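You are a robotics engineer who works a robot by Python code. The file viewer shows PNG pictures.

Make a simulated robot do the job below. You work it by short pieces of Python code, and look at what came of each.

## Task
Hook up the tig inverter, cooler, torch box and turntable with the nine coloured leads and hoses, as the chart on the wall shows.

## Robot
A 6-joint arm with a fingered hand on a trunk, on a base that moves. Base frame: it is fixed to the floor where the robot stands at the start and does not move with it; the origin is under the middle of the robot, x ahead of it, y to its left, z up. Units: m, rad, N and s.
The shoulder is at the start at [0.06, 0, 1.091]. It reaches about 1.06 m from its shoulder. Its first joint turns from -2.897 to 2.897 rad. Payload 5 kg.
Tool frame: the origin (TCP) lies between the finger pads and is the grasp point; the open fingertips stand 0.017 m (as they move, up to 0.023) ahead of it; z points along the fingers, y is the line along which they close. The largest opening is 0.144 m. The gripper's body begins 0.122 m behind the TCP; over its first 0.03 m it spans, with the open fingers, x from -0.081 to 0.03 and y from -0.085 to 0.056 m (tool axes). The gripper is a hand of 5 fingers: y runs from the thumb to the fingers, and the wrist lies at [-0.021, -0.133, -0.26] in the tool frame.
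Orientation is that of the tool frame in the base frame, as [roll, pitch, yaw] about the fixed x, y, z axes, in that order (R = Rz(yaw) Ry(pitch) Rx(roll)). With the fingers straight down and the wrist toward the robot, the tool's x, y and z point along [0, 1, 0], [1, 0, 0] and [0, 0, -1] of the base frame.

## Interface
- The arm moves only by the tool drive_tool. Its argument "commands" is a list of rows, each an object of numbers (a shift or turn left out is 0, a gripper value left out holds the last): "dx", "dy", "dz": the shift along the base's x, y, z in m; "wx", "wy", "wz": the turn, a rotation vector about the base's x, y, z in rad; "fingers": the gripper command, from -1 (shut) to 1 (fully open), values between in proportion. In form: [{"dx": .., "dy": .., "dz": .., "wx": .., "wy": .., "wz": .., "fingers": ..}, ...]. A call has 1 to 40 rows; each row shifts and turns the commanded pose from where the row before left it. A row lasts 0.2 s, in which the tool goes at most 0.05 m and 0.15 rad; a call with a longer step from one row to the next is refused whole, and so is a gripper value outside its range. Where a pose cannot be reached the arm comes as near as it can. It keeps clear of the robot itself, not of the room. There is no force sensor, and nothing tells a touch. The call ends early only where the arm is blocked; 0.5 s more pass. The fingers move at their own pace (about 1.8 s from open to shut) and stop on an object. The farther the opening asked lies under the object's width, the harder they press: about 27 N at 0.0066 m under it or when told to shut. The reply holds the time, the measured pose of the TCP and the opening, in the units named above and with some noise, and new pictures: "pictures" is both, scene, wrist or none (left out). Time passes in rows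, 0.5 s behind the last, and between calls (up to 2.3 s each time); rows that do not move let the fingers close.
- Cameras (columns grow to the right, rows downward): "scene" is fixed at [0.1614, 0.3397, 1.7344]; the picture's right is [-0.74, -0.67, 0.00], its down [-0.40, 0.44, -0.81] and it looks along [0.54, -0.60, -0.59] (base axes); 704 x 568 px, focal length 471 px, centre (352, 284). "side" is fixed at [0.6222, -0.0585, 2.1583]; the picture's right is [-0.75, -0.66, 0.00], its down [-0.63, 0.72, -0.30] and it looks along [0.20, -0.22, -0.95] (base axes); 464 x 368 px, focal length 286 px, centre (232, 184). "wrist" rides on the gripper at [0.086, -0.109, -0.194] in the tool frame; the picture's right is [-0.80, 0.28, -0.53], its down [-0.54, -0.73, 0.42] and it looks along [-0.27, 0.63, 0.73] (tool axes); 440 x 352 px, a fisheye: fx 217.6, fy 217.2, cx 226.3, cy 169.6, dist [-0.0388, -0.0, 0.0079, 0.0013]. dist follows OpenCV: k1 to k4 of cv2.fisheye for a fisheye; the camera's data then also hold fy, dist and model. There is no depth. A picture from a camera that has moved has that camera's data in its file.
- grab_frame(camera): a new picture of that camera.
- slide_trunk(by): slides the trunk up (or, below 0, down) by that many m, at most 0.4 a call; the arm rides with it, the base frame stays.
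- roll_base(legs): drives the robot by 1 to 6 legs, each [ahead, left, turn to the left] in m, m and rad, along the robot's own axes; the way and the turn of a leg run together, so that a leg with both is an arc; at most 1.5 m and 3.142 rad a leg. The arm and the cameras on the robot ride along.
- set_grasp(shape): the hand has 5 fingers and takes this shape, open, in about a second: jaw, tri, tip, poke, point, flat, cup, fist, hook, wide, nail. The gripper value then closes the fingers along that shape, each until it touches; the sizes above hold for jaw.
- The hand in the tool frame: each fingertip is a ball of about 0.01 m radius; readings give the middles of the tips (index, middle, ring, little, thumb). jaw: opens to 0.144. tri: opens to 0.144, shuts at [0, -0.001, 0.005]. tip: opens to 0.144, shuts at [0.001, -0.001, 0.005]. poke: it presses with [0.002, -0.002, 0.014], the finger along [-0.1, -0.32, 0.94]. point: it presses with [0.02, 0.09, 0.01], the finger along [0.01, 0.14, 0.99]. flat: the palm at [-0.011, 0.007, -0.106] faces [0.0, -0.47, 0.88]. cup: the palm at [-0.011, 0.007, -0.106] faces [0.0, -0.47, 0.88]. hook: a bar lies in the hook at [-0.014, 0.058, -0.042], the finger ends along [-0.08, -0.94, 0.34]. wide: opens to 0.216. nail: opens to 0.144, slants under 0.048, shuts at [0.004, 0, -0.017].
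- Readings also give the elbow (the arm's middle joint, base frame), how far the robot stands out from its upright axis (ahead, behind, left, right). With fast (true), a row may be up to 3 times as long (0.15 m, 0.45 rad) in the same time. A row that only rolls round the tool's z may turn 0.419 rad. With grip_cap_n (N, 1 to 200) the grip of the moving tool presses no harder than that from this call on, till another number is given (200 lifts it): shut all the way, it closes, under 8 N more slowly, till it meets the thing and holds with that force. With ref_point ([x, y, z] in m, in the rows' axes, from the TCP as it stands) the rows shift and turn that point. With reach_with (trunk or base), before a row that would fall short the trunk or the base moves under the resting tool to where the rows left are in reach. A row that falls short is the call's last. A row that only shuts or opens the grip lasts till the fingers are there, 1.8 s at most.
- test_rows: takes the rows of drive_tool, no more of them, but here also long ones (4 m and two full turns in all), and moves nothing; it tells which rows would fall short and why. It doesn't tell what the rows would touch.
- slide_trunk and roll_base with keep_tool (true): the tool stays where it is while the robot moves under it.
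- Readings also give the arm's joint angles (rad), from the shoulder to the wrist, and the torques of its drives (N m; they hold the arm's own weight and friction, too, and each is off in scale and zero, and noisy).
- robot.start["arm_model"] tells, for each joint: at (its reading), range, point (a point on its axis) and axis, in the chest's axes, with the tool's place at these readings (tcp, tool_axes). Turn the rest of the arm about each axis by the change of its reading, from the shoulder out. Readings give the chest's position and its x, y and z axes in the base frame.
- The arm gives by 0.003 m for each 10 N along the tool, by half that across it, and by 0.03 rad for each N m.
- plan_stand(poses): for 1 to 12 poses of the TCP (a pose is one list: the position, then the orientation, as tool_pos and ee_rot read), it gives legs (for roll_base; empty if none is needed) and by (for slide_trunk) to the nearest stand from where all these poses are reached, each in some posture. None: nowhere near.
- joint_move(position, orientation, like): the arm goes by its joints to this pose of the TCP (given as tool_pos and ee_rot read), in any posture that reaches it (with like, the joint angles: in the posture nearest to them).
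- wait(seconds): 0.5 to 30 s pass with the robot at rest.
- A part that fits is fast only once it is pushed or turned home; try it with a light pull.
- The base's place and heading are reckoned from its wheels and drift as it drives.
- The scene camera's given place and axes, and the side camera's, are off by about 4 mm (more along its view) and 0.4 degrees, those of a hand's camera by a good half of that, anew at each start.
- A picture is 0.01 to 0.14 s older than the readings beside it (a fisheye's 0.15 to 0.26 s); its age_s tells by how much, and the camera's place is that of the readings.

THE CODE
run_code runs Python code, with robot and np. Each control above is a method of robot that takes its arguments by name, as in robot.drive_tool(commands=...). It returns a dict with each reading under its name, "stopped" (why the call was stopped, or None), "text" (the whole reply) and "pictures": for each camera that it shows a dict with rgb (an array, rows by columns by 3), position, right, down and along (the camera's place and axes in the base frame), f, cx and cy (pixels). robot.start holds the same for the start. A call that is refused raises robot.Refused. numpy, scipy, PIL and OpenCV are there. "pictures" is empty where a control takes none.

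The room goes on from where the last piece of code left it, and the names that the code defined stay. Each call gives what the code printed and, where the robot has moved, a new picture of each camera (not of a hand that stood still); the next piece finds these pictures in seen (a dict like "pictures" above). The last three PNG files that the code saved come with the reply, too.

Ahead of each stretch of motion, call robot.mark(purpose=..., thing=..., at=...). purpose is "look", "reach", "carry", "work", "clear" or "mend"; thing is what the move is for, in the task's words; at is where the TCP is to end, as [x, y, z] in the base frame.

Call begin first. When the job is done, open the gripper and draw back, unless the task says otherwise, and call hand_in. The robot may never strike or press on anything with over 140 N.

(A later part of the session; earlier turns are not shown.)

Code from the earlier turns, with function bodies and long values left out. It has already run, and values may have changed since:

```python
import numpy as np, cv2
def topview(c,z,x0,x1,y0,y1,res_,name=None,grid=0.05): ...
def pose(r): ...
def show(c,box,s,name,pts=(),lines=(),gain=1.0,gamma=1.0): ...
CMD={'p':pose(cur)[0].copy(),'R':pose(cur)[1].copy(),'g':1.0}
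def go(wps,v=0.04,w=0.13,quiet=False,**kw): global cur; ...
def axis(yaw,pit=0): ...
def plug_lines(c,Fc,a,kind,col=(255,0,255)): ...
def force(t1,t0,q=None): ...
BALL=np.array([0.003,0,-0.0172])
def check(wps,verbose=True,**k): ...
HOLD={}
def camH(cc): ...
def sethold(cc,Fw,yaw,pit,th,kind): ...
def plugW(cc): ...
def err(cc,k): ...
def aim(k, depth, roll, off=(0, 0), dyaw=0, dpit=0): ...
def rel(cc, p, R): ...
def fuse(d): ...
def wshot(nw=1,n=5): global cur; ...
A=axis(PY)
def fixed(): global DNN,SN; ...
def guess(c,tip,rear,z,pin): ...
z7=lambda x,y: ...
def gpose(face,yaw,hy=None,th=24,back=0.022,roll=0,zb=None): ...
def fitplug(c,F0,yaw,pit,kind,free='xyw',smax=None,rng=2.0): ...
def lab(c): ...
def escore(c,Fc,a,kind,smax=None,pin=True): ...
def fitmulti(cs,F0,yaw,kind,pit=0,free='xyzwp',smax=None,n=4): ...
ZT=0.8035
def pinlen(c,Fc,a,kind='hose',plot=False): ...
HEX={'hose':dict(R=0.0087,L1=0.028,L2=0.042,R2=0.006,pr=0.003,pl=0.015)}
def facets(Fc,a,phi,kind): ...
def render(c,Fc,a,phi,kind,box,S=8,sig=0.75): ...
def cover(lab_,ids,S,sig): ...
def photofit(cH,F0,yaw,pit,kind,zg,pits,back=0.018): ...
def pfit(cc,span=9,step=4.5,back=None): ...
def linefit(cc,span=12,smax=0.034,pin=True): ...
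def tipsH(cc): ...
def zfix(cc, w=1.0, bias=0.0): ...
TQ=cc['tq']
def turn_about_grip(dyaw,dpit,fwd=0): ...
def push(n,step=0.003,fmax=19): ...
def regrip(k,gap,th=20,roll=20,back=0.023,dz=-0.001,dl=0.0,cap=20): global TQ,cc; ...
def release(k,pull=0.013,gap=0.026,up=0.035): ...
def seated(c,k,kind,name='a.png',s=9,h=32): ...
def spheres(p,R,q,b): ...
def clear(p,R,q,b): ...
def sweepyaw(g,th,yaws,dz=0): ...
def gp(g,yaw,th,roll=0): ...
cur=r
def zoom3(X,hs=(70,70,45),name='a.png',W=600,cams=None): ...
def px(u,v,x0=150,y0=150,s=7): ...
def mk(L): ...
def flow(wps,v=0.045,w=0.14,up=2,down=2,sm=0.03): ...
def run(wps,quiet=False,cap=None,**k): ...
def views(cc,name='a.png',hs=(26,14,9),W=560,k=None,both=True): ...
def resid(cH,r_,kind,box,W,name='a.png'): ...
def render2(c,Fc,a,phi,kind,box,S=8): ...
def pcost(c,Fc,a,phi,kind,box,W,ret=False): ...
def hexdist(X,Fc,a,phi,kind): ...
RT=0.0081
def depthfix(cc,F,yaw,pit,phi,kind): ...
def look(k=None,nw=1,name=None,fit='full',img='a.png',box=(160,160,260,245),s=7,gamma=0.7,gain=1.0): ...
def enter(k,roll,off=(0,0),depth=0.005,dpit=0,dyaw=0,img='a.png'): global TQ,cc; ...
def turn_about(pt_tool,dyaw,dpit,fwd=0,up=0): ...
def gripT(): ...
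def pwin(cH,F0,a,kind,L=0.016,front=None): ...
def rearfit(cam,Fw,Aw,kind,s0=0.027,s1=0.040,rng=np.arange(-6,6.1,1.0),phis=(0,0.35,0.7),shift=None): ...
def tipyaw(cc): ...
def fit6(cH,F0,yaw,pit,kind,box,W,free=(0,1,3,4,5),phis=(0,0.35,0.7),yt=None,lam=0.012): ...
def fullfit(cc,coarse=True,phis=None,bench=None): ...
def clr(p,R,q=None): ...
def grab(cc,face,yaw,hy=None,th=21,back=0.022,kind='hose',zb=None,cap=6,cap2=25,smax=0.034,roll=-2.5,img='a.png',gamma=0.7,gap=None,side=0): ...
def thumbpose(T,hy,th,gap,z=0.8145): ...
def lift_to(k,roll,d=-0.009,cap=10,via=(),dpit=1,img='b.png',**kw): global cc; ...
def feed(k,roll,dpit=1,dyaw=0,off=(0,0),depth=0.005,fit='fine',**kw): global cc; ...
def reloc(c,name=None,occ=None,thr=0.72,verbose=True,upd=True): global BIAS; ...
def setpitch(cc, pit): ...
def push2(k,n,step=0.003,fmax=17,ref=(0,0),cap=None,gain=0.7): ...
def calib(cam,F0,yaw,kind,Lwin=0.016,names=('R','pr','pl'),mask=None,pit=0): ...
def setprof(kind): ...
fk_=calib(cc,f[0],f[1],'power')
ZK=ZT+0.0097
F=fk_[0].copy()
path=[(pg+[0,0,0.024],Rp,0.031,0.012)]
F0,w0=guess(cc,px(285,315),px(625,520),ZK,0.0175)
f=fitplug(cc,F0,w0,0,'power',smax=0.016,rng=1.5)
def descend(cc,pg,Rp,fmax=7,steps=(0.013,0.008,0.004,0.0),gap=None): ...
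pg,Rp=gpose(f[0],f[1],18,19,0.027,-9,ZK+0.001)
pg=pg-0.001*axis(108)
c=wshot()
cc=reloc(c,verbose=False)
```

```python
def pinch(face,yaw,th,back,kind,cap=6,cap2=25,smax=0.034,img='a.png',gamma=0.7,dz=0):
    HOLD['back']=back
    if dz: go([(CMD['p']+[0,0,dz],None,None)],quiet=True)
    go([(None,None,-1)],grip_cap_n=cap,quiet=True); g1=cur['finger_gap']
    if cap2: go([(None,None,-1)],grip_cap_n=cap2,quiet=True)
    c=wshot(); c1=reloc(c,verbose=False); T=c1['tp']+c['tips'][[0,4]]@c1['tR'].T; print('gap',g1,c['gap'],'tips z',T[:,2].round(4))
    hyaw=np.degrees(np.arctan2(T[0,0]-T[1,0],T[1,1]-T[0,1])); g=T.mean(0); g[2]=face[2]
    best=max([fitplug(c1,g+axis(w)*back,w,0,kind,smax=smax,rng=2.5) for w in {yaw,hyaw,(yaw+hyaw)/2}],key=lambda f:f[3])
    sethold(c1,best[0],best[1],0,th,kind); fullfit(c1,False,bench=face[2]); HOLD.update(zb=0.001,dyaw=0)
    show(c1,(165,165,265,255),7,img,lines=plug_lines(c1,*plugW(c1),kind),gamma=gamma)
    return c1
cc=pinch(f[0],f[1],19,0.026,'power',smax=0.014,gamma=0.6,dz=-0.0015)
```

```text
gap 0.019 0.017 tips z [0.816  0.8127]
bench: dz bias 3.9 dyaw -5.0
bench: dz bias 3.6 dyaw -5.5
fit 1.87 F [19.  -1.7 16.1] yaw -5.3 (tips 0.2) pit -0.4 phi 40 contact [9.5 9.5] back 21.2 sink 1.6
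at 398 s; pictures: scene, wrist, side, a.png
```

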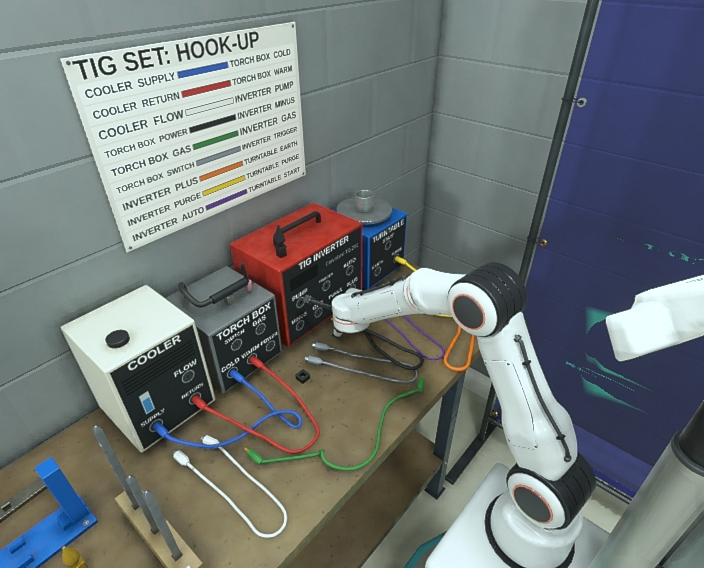

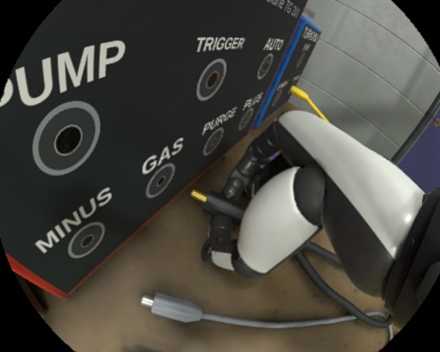

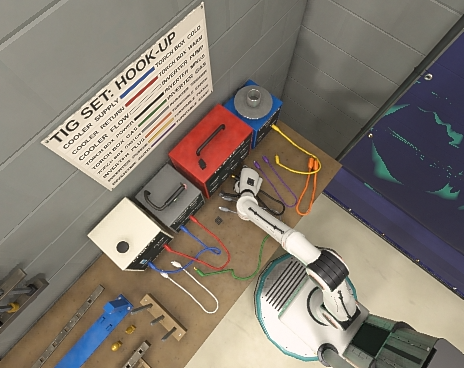

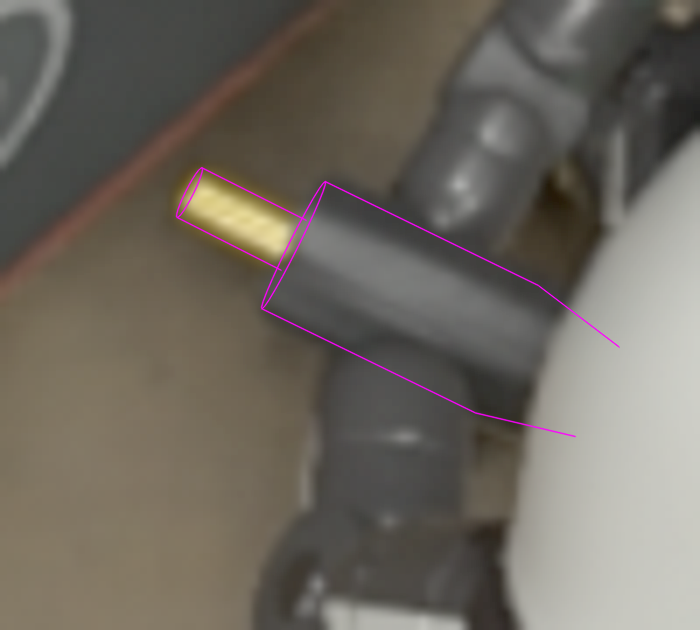

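```python
def depthfix(cc,F,yaw,pit,phi,kind):
    cH=camH(cc); v=cH['position']-F; v/=v[2]; T=tipsH(cc); a=axis(yaw,pit); ts=np.arange(-12,12.01,0.1)*1e-3
    D=np.array([[0.5*hexdist(X,F+v*t,a,phi,kind)+0.5*(np.linalg.norm(np.cross(X-F-v*t,a))-HEX[kind]['R']*0.94) for X in T] for t in ts]); e=((D[:,0]-D[:,1])/0.0007)**2+((D.mean(1)-RT)/0.0008)**2; i=np.argmin(e)
    return F+v*ts[i],D[i]
k='POWER'; roll=20; HOLD.update(zb=0.0012); g0=CMD['p']+CMD['R']@BALL
HOLD.update(yaw=0,pit=5,F=np.array([0.019,0.001,0.0195]))
lift_to(k,roll,d=-0.014,cap=14,via=[gp(g0+[-0.008,0.004,0.035],12,19,-5)+(None,0.025),gp([0.855,-0.33,0.895],5,19,8)+(None,),gp([0.85,-0.22,0.895],1,19,16)+(None,)],zo=0.01,thing='black lead plug',gamma=0.6)
fixed(); topview(DNN,ZT+0.005,0.5,1.0,-0.85,0.3,0.0008,'c.png');
```

```text
rings 2 corr [ 0.1 -0.7 -0.1] gap 0.0165 fit 2.25 F [19.7  1.2 22. ] yaw -0.2 (tips -0.0) pit 11.5 phi 29 contact [10.4 10.4] back 22.2 sink -1.0
POWER tip depth -13.5 left 0.3 up 4.7 mm | yaw -2.6 pit 7.2 | face gap 30.7
at 407 s; pictures: scene, wrist, side, b.png, c.png
```

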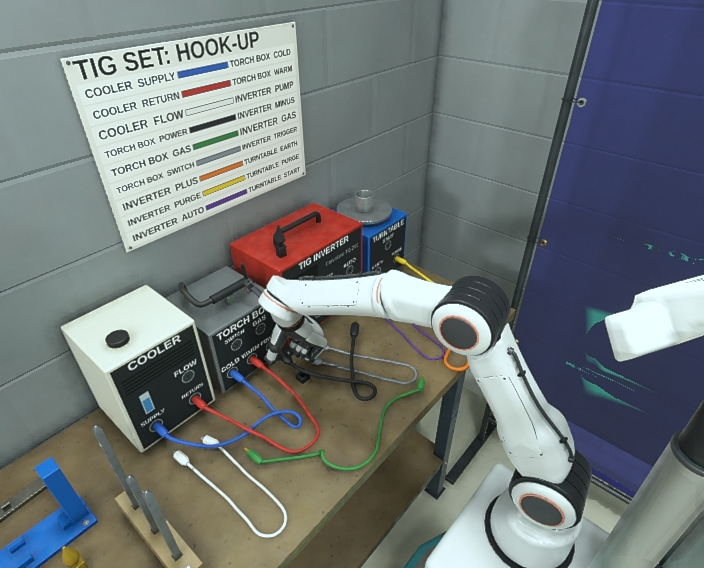

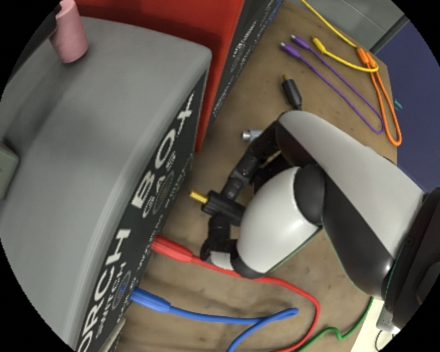

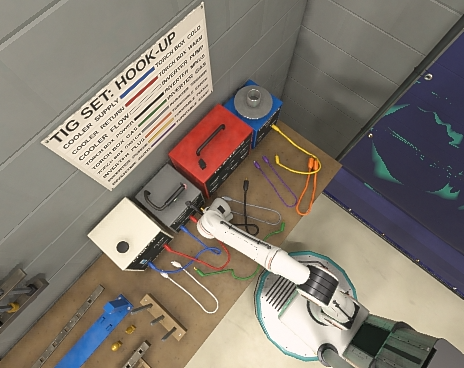

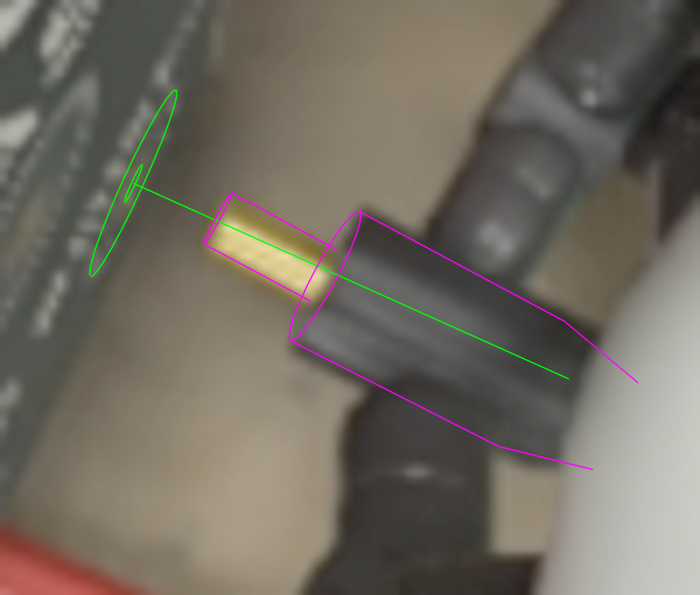

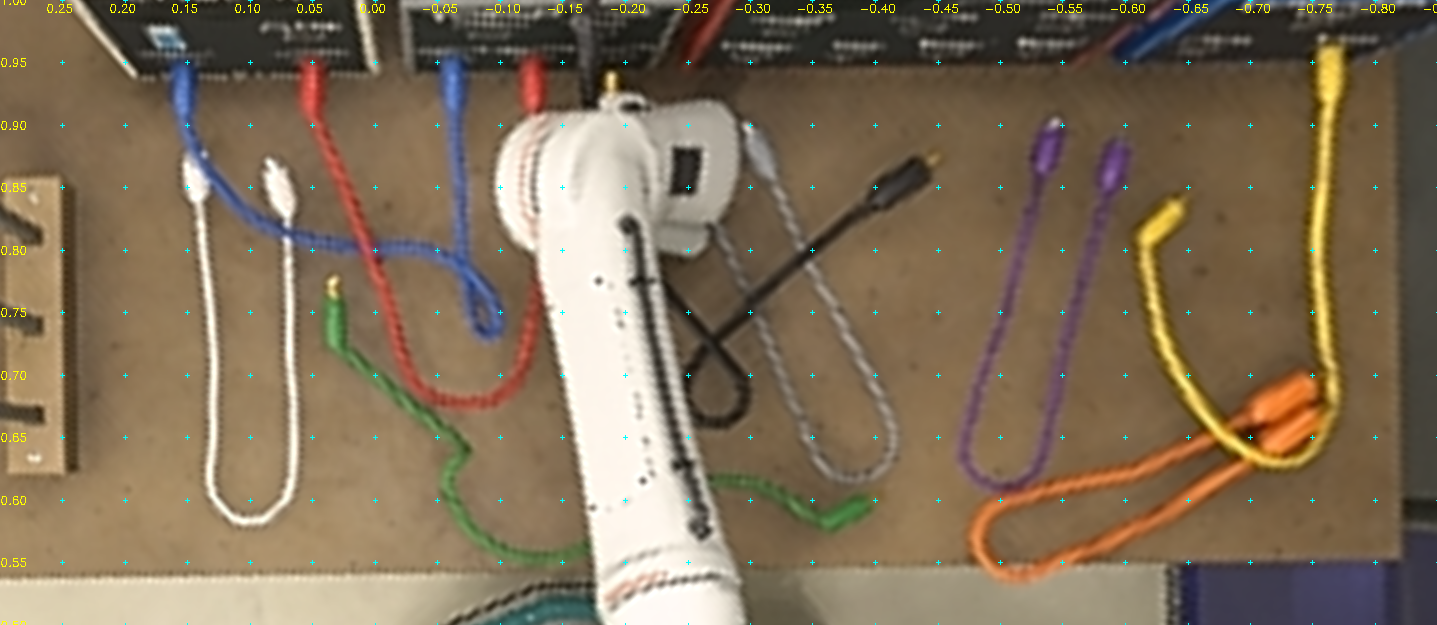

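```python
Fw,Aw=plugW(cc); print(calib(cc,Fw,np.degrees(np.arctan2(Aw[1],Aw[0])),'power',pit=np.degrees(np.arcsin(Aw[2])),names=('R','pr','pl')),Fw); setprof('power')
fullfit(cc,False); err(cc,k); views(cc,k=k)
resid(camH(cc),cc['fit'][0],'power',*cc['fit'][1:],name='b.png')
for dp in (3,6,9): print(dp,clr(*aim(k,0.006,20,dpit=dp),np.array(cur['joint angles']))[2:],clr(*aim(k,0.023,20,dpit=dp),np.array(cur['joint angles']))[2:])
```

```text
calib 1.98 [ 0.9111 -0.1849  0.8643] -1.6 49 {'R': np.float64(11.9), 'L1': 35.0, 'L2': 50.0, 'R2': 8.0, 'pr': np.float64(3.5), 'pl': np.float64(16.9)}
(array([ 0.9111, -0.1849,  0.8643]), np.float64(-1.6457844963438597)) [ 0.9109 -0.1853  0.8643]
fit 1.98 F [19.9  1.2 21.3] yaw -0.2 (tips -0.0) pit 11.0 phi 29 contact [9.7 9.8] back 22.2 sink -0.5
POWER tip depth -14.4 left 0.6 up 3.8 mm | yaw -2.4 pit 6.6 | face gap 30.6
3 ('knuckle-inv', 21) ('knuckle-inv', 4)
6 ('knuckle-inv', 25) ('knuckle-inv', 8)
9 ('knuckle-inv', 28) ('knuckle-inv', 11)
at 407 s; pictures: a.png, b.png
```

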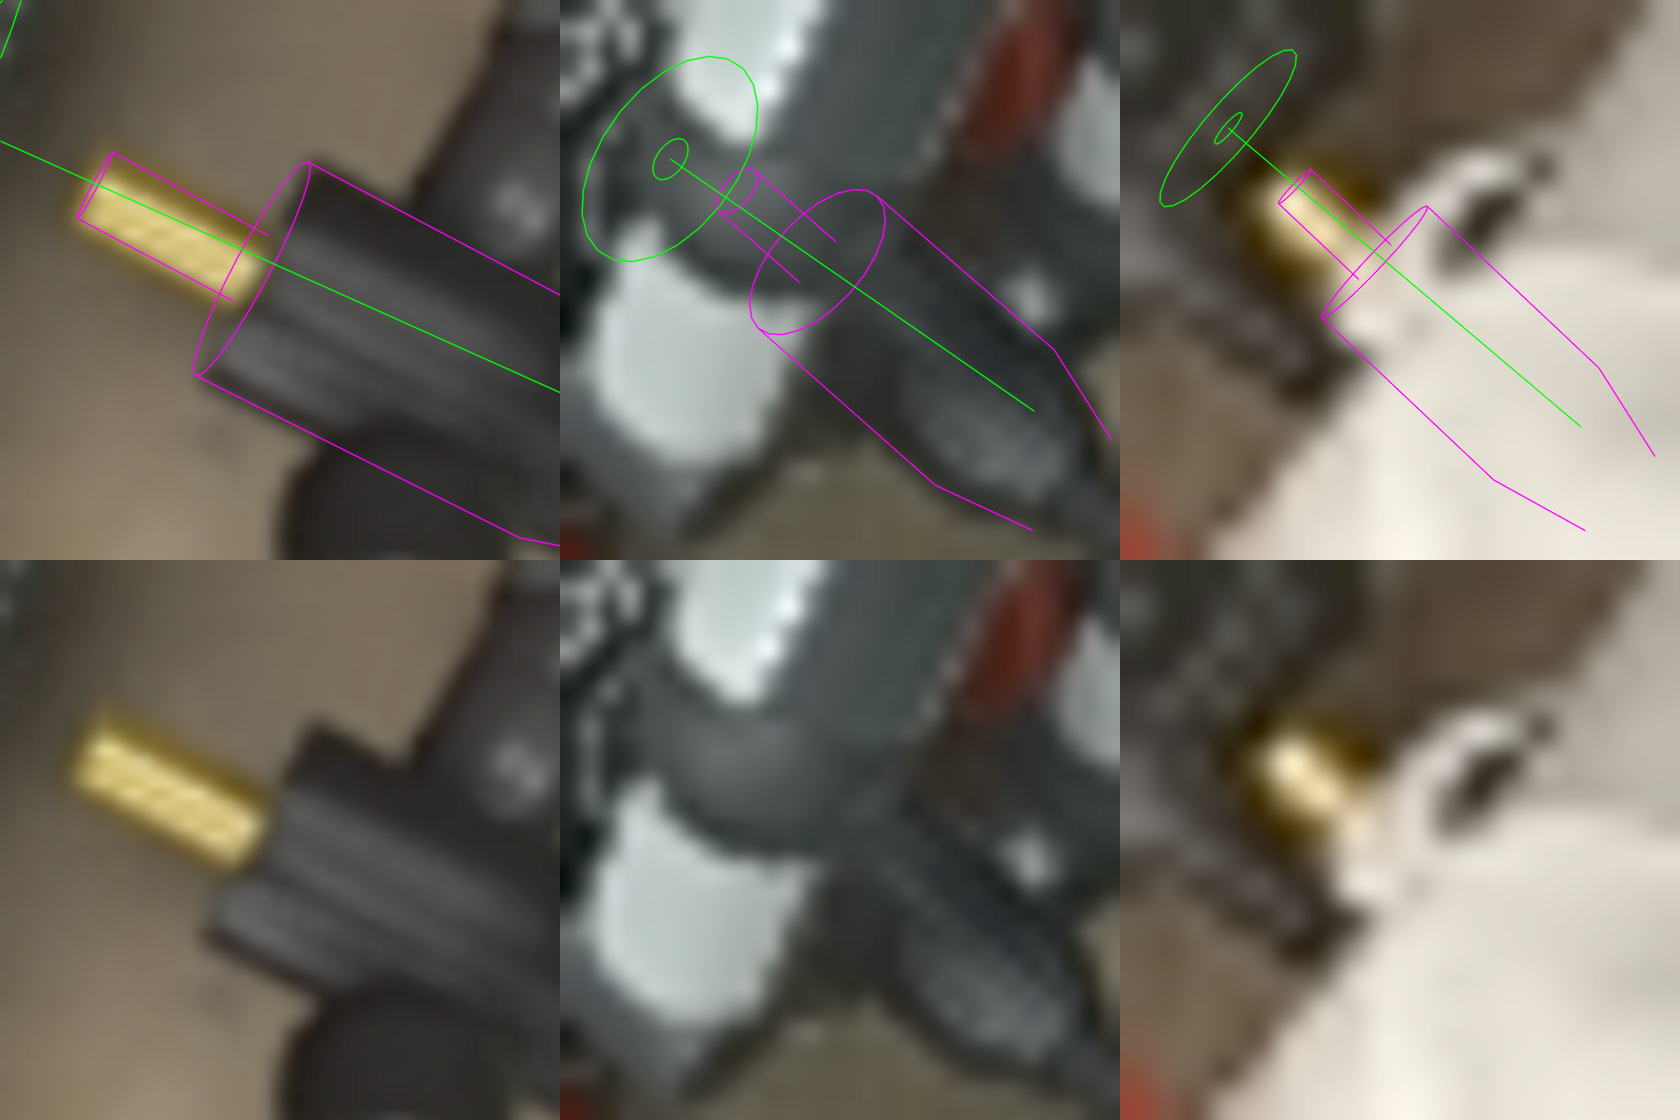

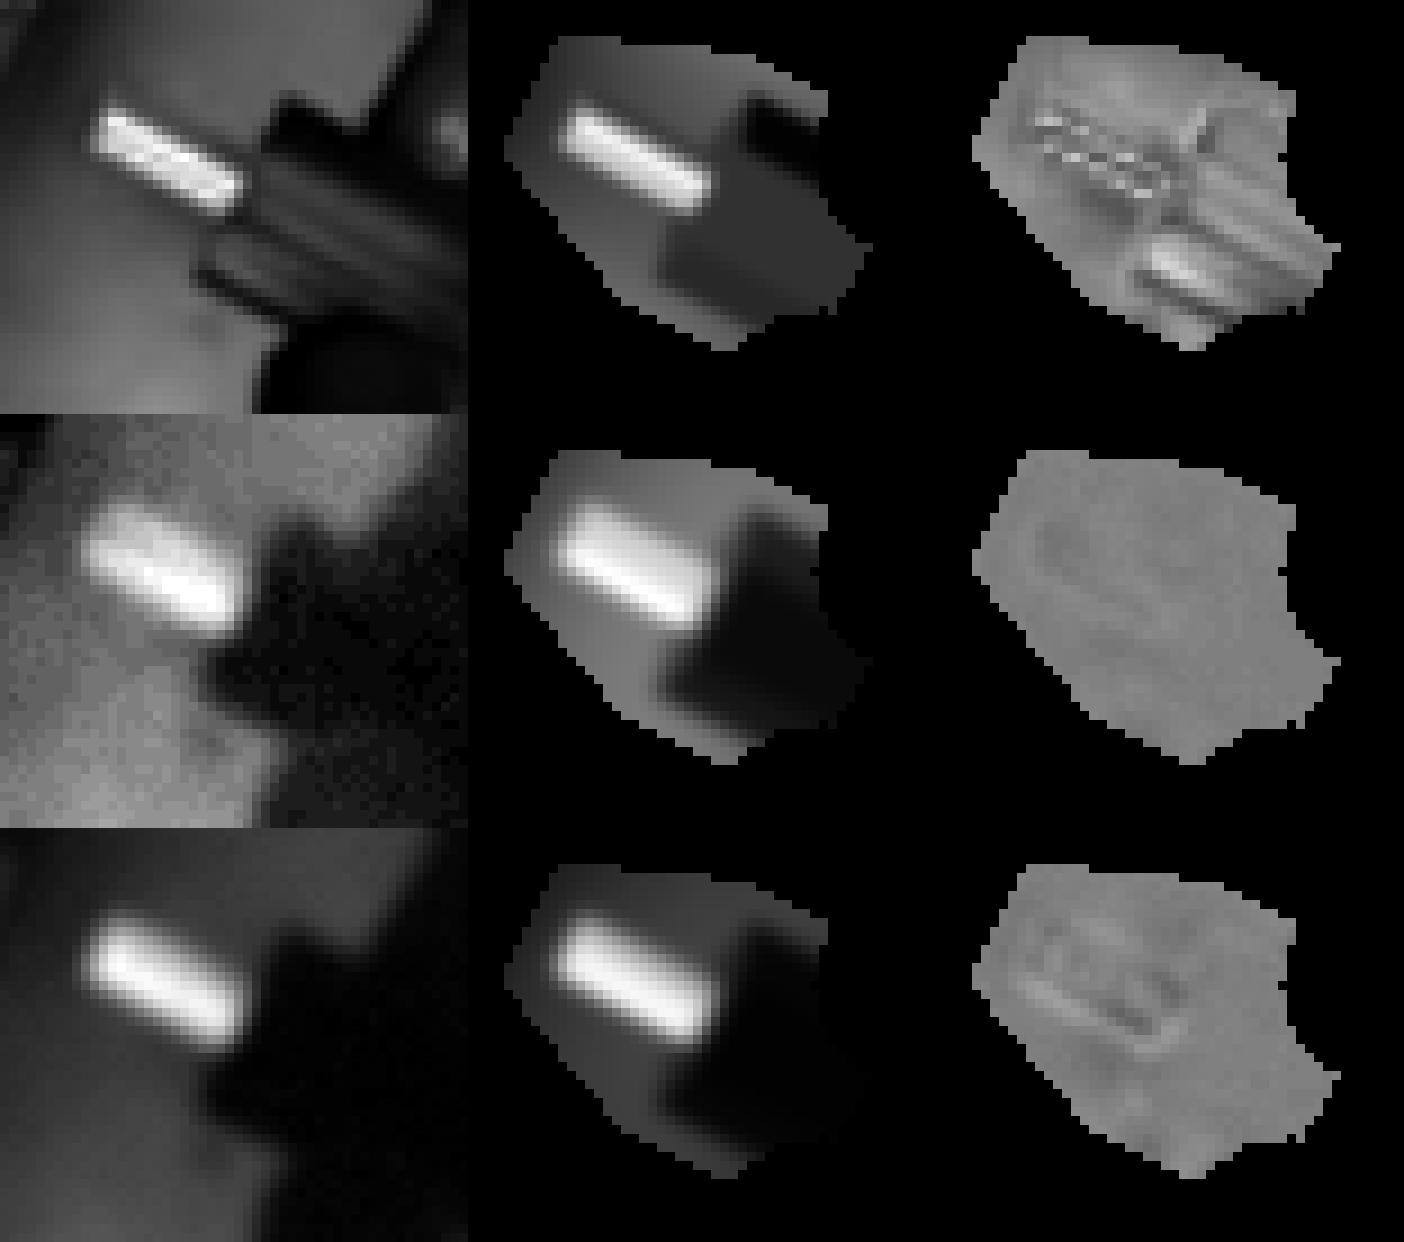

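```python
HEX['power'].update(R=0.0118,pr=0.0039,pl=0.0174); setprof('power')
go([rel(cc,*aim(k,-0.005,roll,dpit=7))+(None,0.008)],quiet=True)
cc=look(k,fit=None,img='a.png',gamma=0.6)
enter(k,roll,dpit=7,img='b.png')
```

```text
rings 2 corr [-0.  -0.  -0.1] gap 0.0165 POWER tip depth -5.2 left -1.0 up -1.3 mm | yaw -0.2 pit 6.7 | face gap 21.9
force [-2.3 -0.7 -1.4]
rings 0 corr [-0.  -0.1 -0. ] gap 0.0142 POWER tip depth 3.9 left 0.0 up -1.4 mm | yaw 0.3 pit 7.0 | face gap 12.9
force [-2.2 -0.7 -1.4]
at 411 s; pictures: scene, wrist, side, a.png, b.png
```

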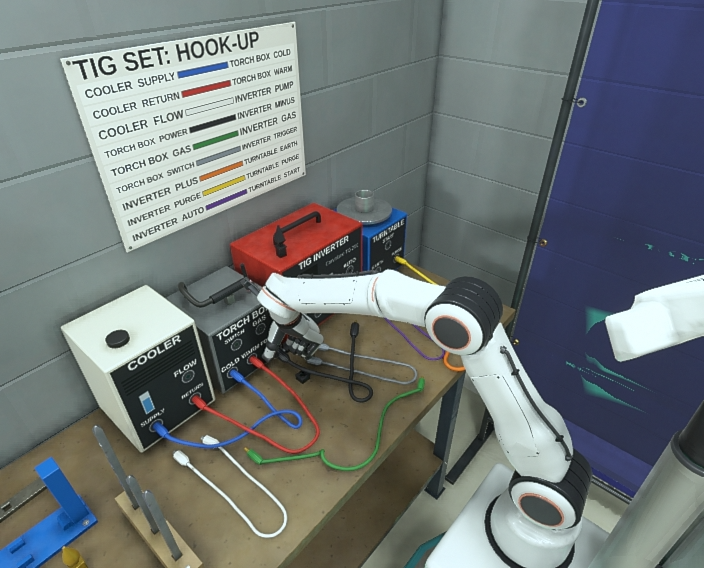

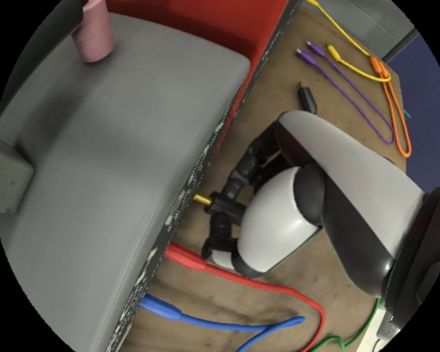

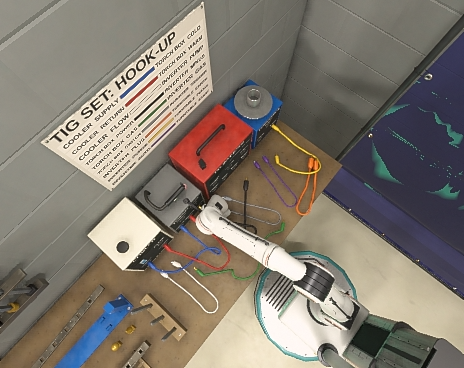

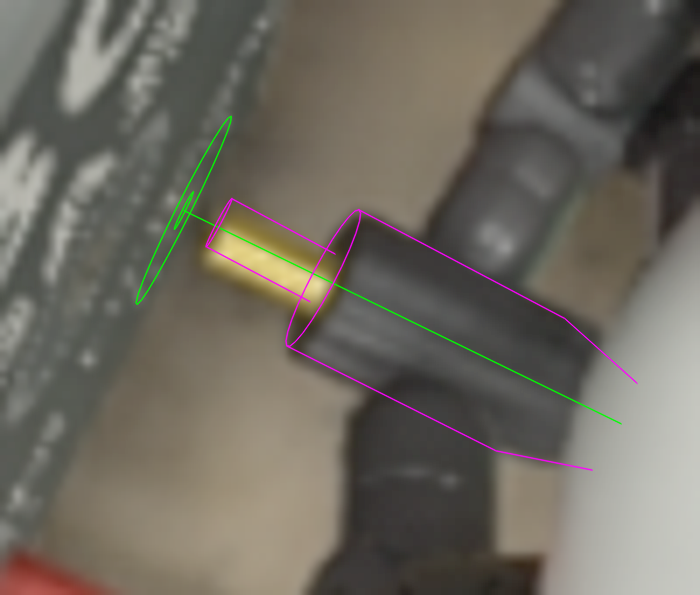

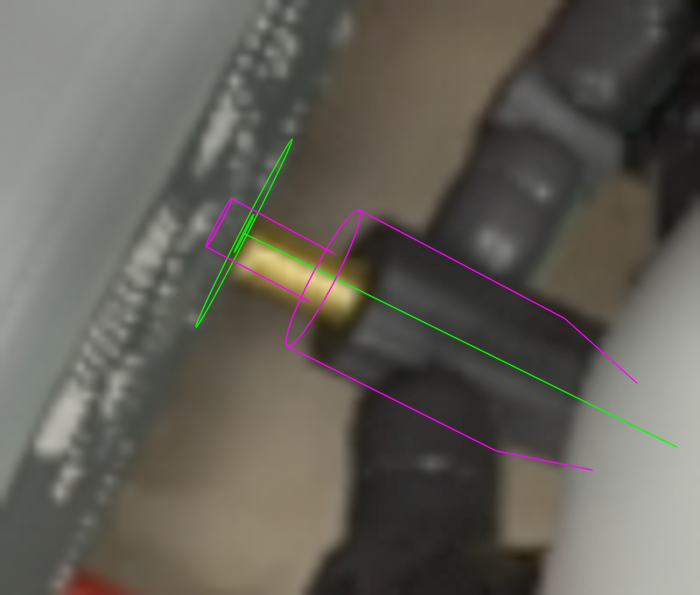

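```python
HOLD.update(F=HOLD['F']+[-0.0045,0.001,0],back=HOLD['back']-0.0045); FRONT=[0.011]
fullfit(cc,True); err(cc,k); FRONT=[None]; fixed(); views(cc,k=k); print(tipsH(cc))
```

```text
fit 1.68 F [15.8  3.2 23.6] yaw 5.5 (tips 3.9) pit 16.0 phi 30 contact [7.4 7.4] back 18.2 sink -1.3
POWER tip depth -0.5 left 1.8 up 3.6 mm | yaw 3.8 pit 13.7 | face gap 16.8
[[-0.0001 -0.0156  0.0163]
 [-0.0026  0.0202  0.0183]]
at 411 s; pictures: a.png
```

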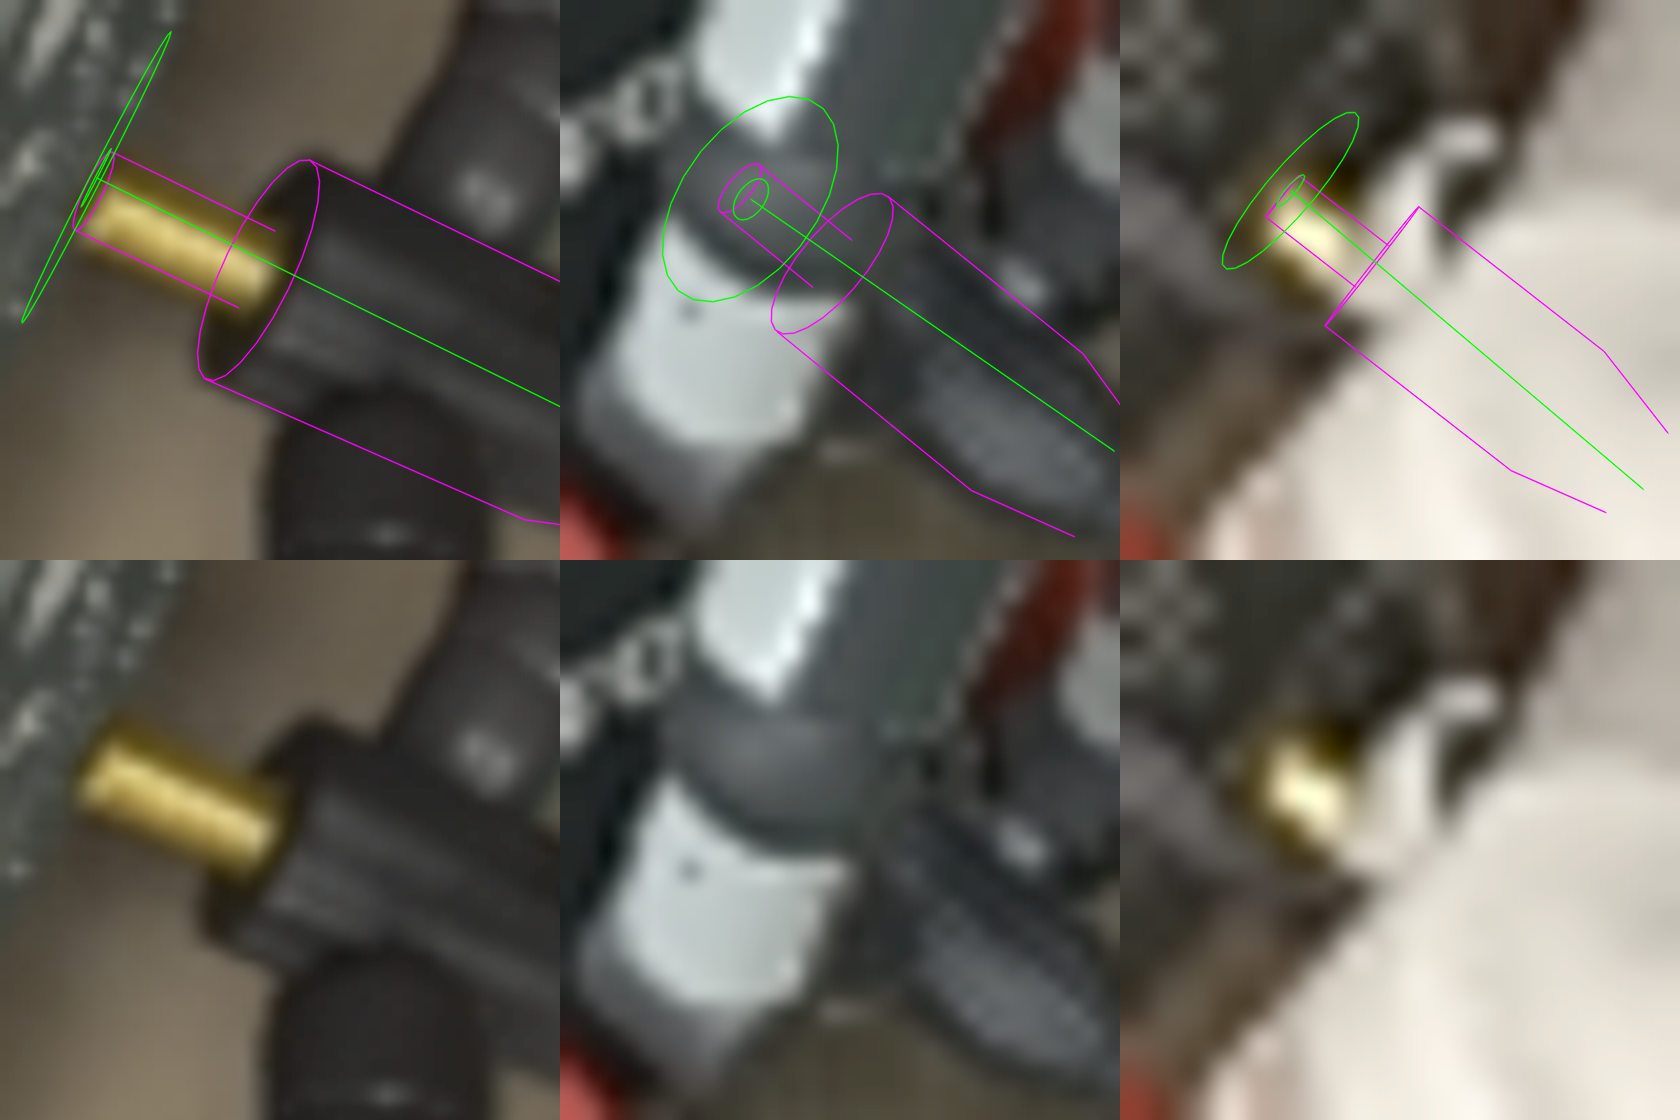

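```python
robot.mark(purpose='mend',thing='black lead plug',at=aim(k,0.005,roll,dpit=12)[0].tolist())
go([(CMD['p']-A*0.005,None,-1,0.006),rel(cc,*aim(k,-0.004,roll,dpit=12,dyaw=2))+(-1,0.006)],grip_cap_n=18,quiet=True)
FRONT=[0.014]; cc=look(k,fit='fine',img='a.png',gamma=0.6); FRONT=[None]
```

```text
rings 0 corr [-0.  -0.1 -0. ] gap 0.0132 fit 1.90 F [16.3  2.1 21.6] yaw 3.0 (tips -0.1) pit 15.2 phi 32 contact [7.4 7.4] back 18.0 sink 0.1
POWER tip depth -2.6 left -0.5 up -1.1 mm | yaw 0.0 pit 10.8 | face gap 19.2
at 412 s; pictures: scene, wrist, side, a.png
```

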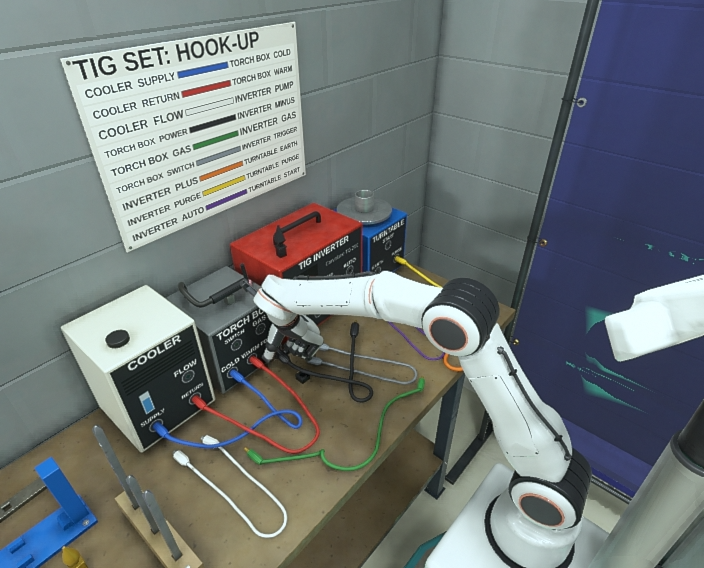

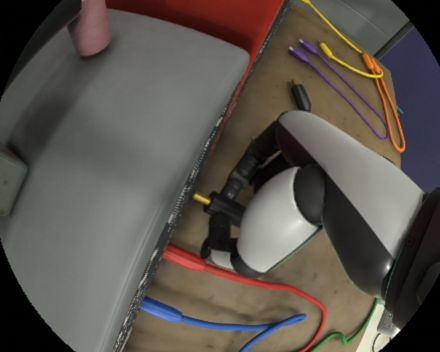

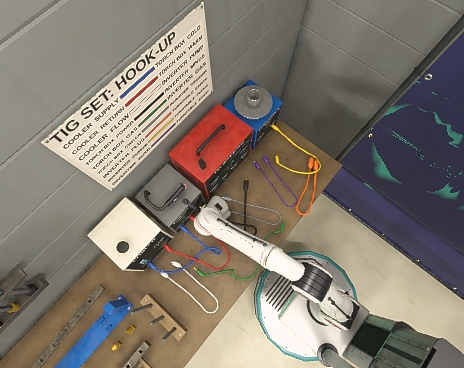

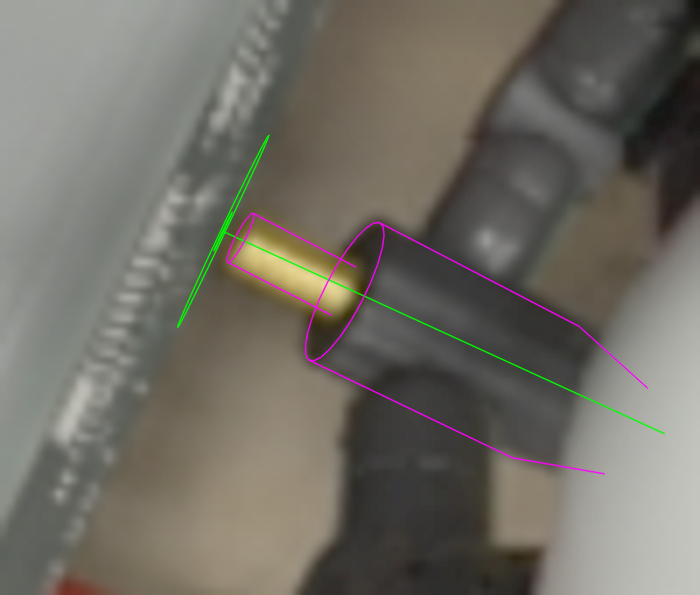

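```python
roll=24
go([rel(cc,*aim(k,-0.003,roll,dpit=12))+(-1,0.004)],w=0.05,quiet=True)
FRONT=[0.014]; cc=look(k,fit='fine',img='a.png',gamma=0.6); FRONT=[None]
enter(k,roll,dpit=12,depth=0.0045,img='b.png')
```

```text
rings 0 corr [-0.  -0.1 -0. ] gap 0.0132 fit 1.74 F [16.6  2.4 21.7] yaw 4.0 (tips 1.8) pit 16.2 phi 31 contact [7.3 7.3] back 18.8 sink 0.4
POWER tip depth -2.5 left -0.7 up 0.9 mm | yaw 0.1 pit 13.3 | face gap 18.9
force [-0.9  0.4 -1.9]
rings 0 corr [-0.  -0.1 -0. ] gap 0.014 POWER tip depth 4.1 left -0.8 up -1.2 mm | yaw 0.1 pit 12.0 | face gap 12.4
force [-2.1  0.2 -1.2]
at 417 s; pictures: scene, wrist, side, a.png, b.png
```

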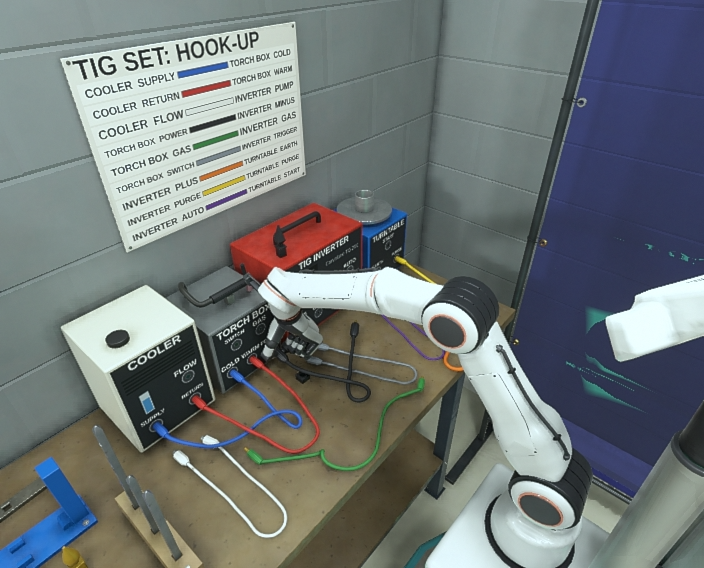

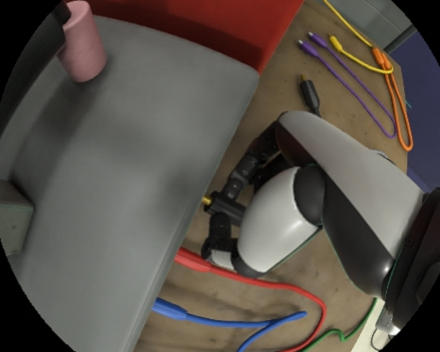

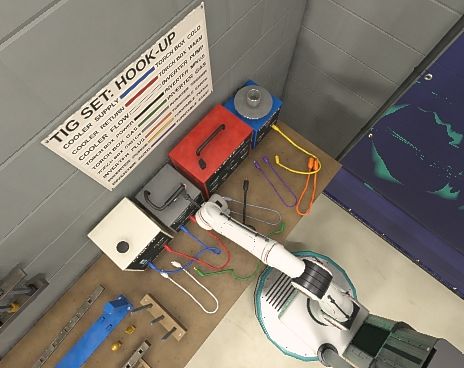

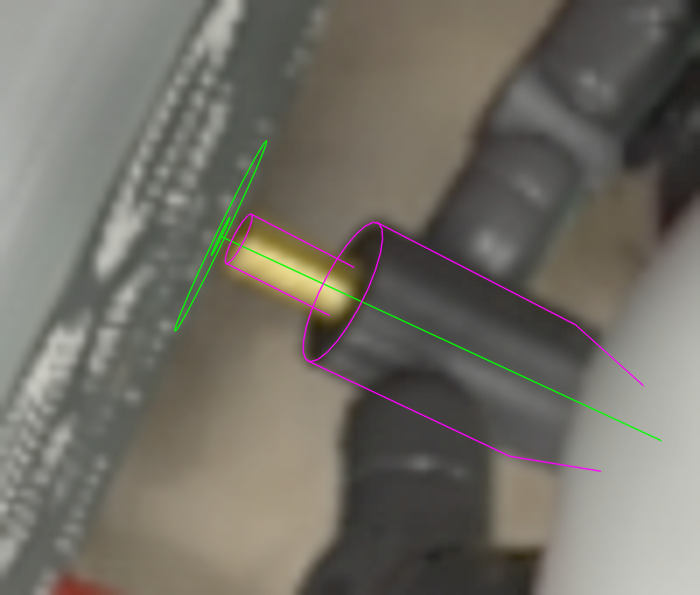

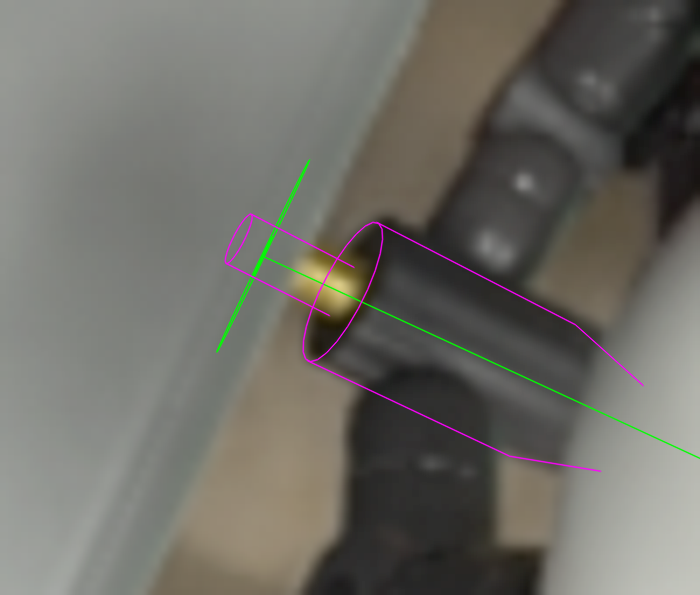

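```python
def level(k,roll,pit=0,depth=0.005,cap=10,dyaw=0):
    global cc
    a=axis(HOLD['yaw'],HOLD['pit']); g=HOLD['F']-a*HOLD['back']; w=tipyaw(cc)+dyaw
    HOLD.update(yaw=w,pit=pit,F=g+axis(w,pit)*HOLD['back'])
    path=[rel(cc,*aim(k,depth,roll))+(-1,0.005)]; assert check(path,verbose=False)
    go(path,w=0.04,grip_cap_n=cap,quiet=True)
HOLD['back']-=0.001; HOLD['F']=HOLD['F']-axis(HOLD['yaw'],HOLD['pit'])*0.001
level(k,roll,pit=-1,depth=0.005)
FRONT=[0.006]; cc=look(k,fit=None,img='a.png',gamma=0.6); print(force(cc['tq'],TQ)); H0=dict(HOLD); fullfit(cc,False,(HOLD['phi'],)); err(cc,k); FRONT=[None]
```

```text
rings 0 corr [-0.  -0.1 -0. ] gap 0.0133 POWER tip depth 5.8 left -0.2 up -0.1 mm | yaw 0.0 pit -0.3 | face gap 11.1
[-3.  -0.4 -2.2]
fit 1.67 F [15.4  1.4 16.5] yaw 2.2 (tips 1.1) pit -1.3 phi 32 contact [6.6 6.6] back 16.6 sink -0.2
POWER tip depth 4.7 left 0.1 up 0.4 mm | yaw 1.4 pit -0.0 | face gap 12.1
at 418 s; pictures: scene, wrist, side, a.png
```

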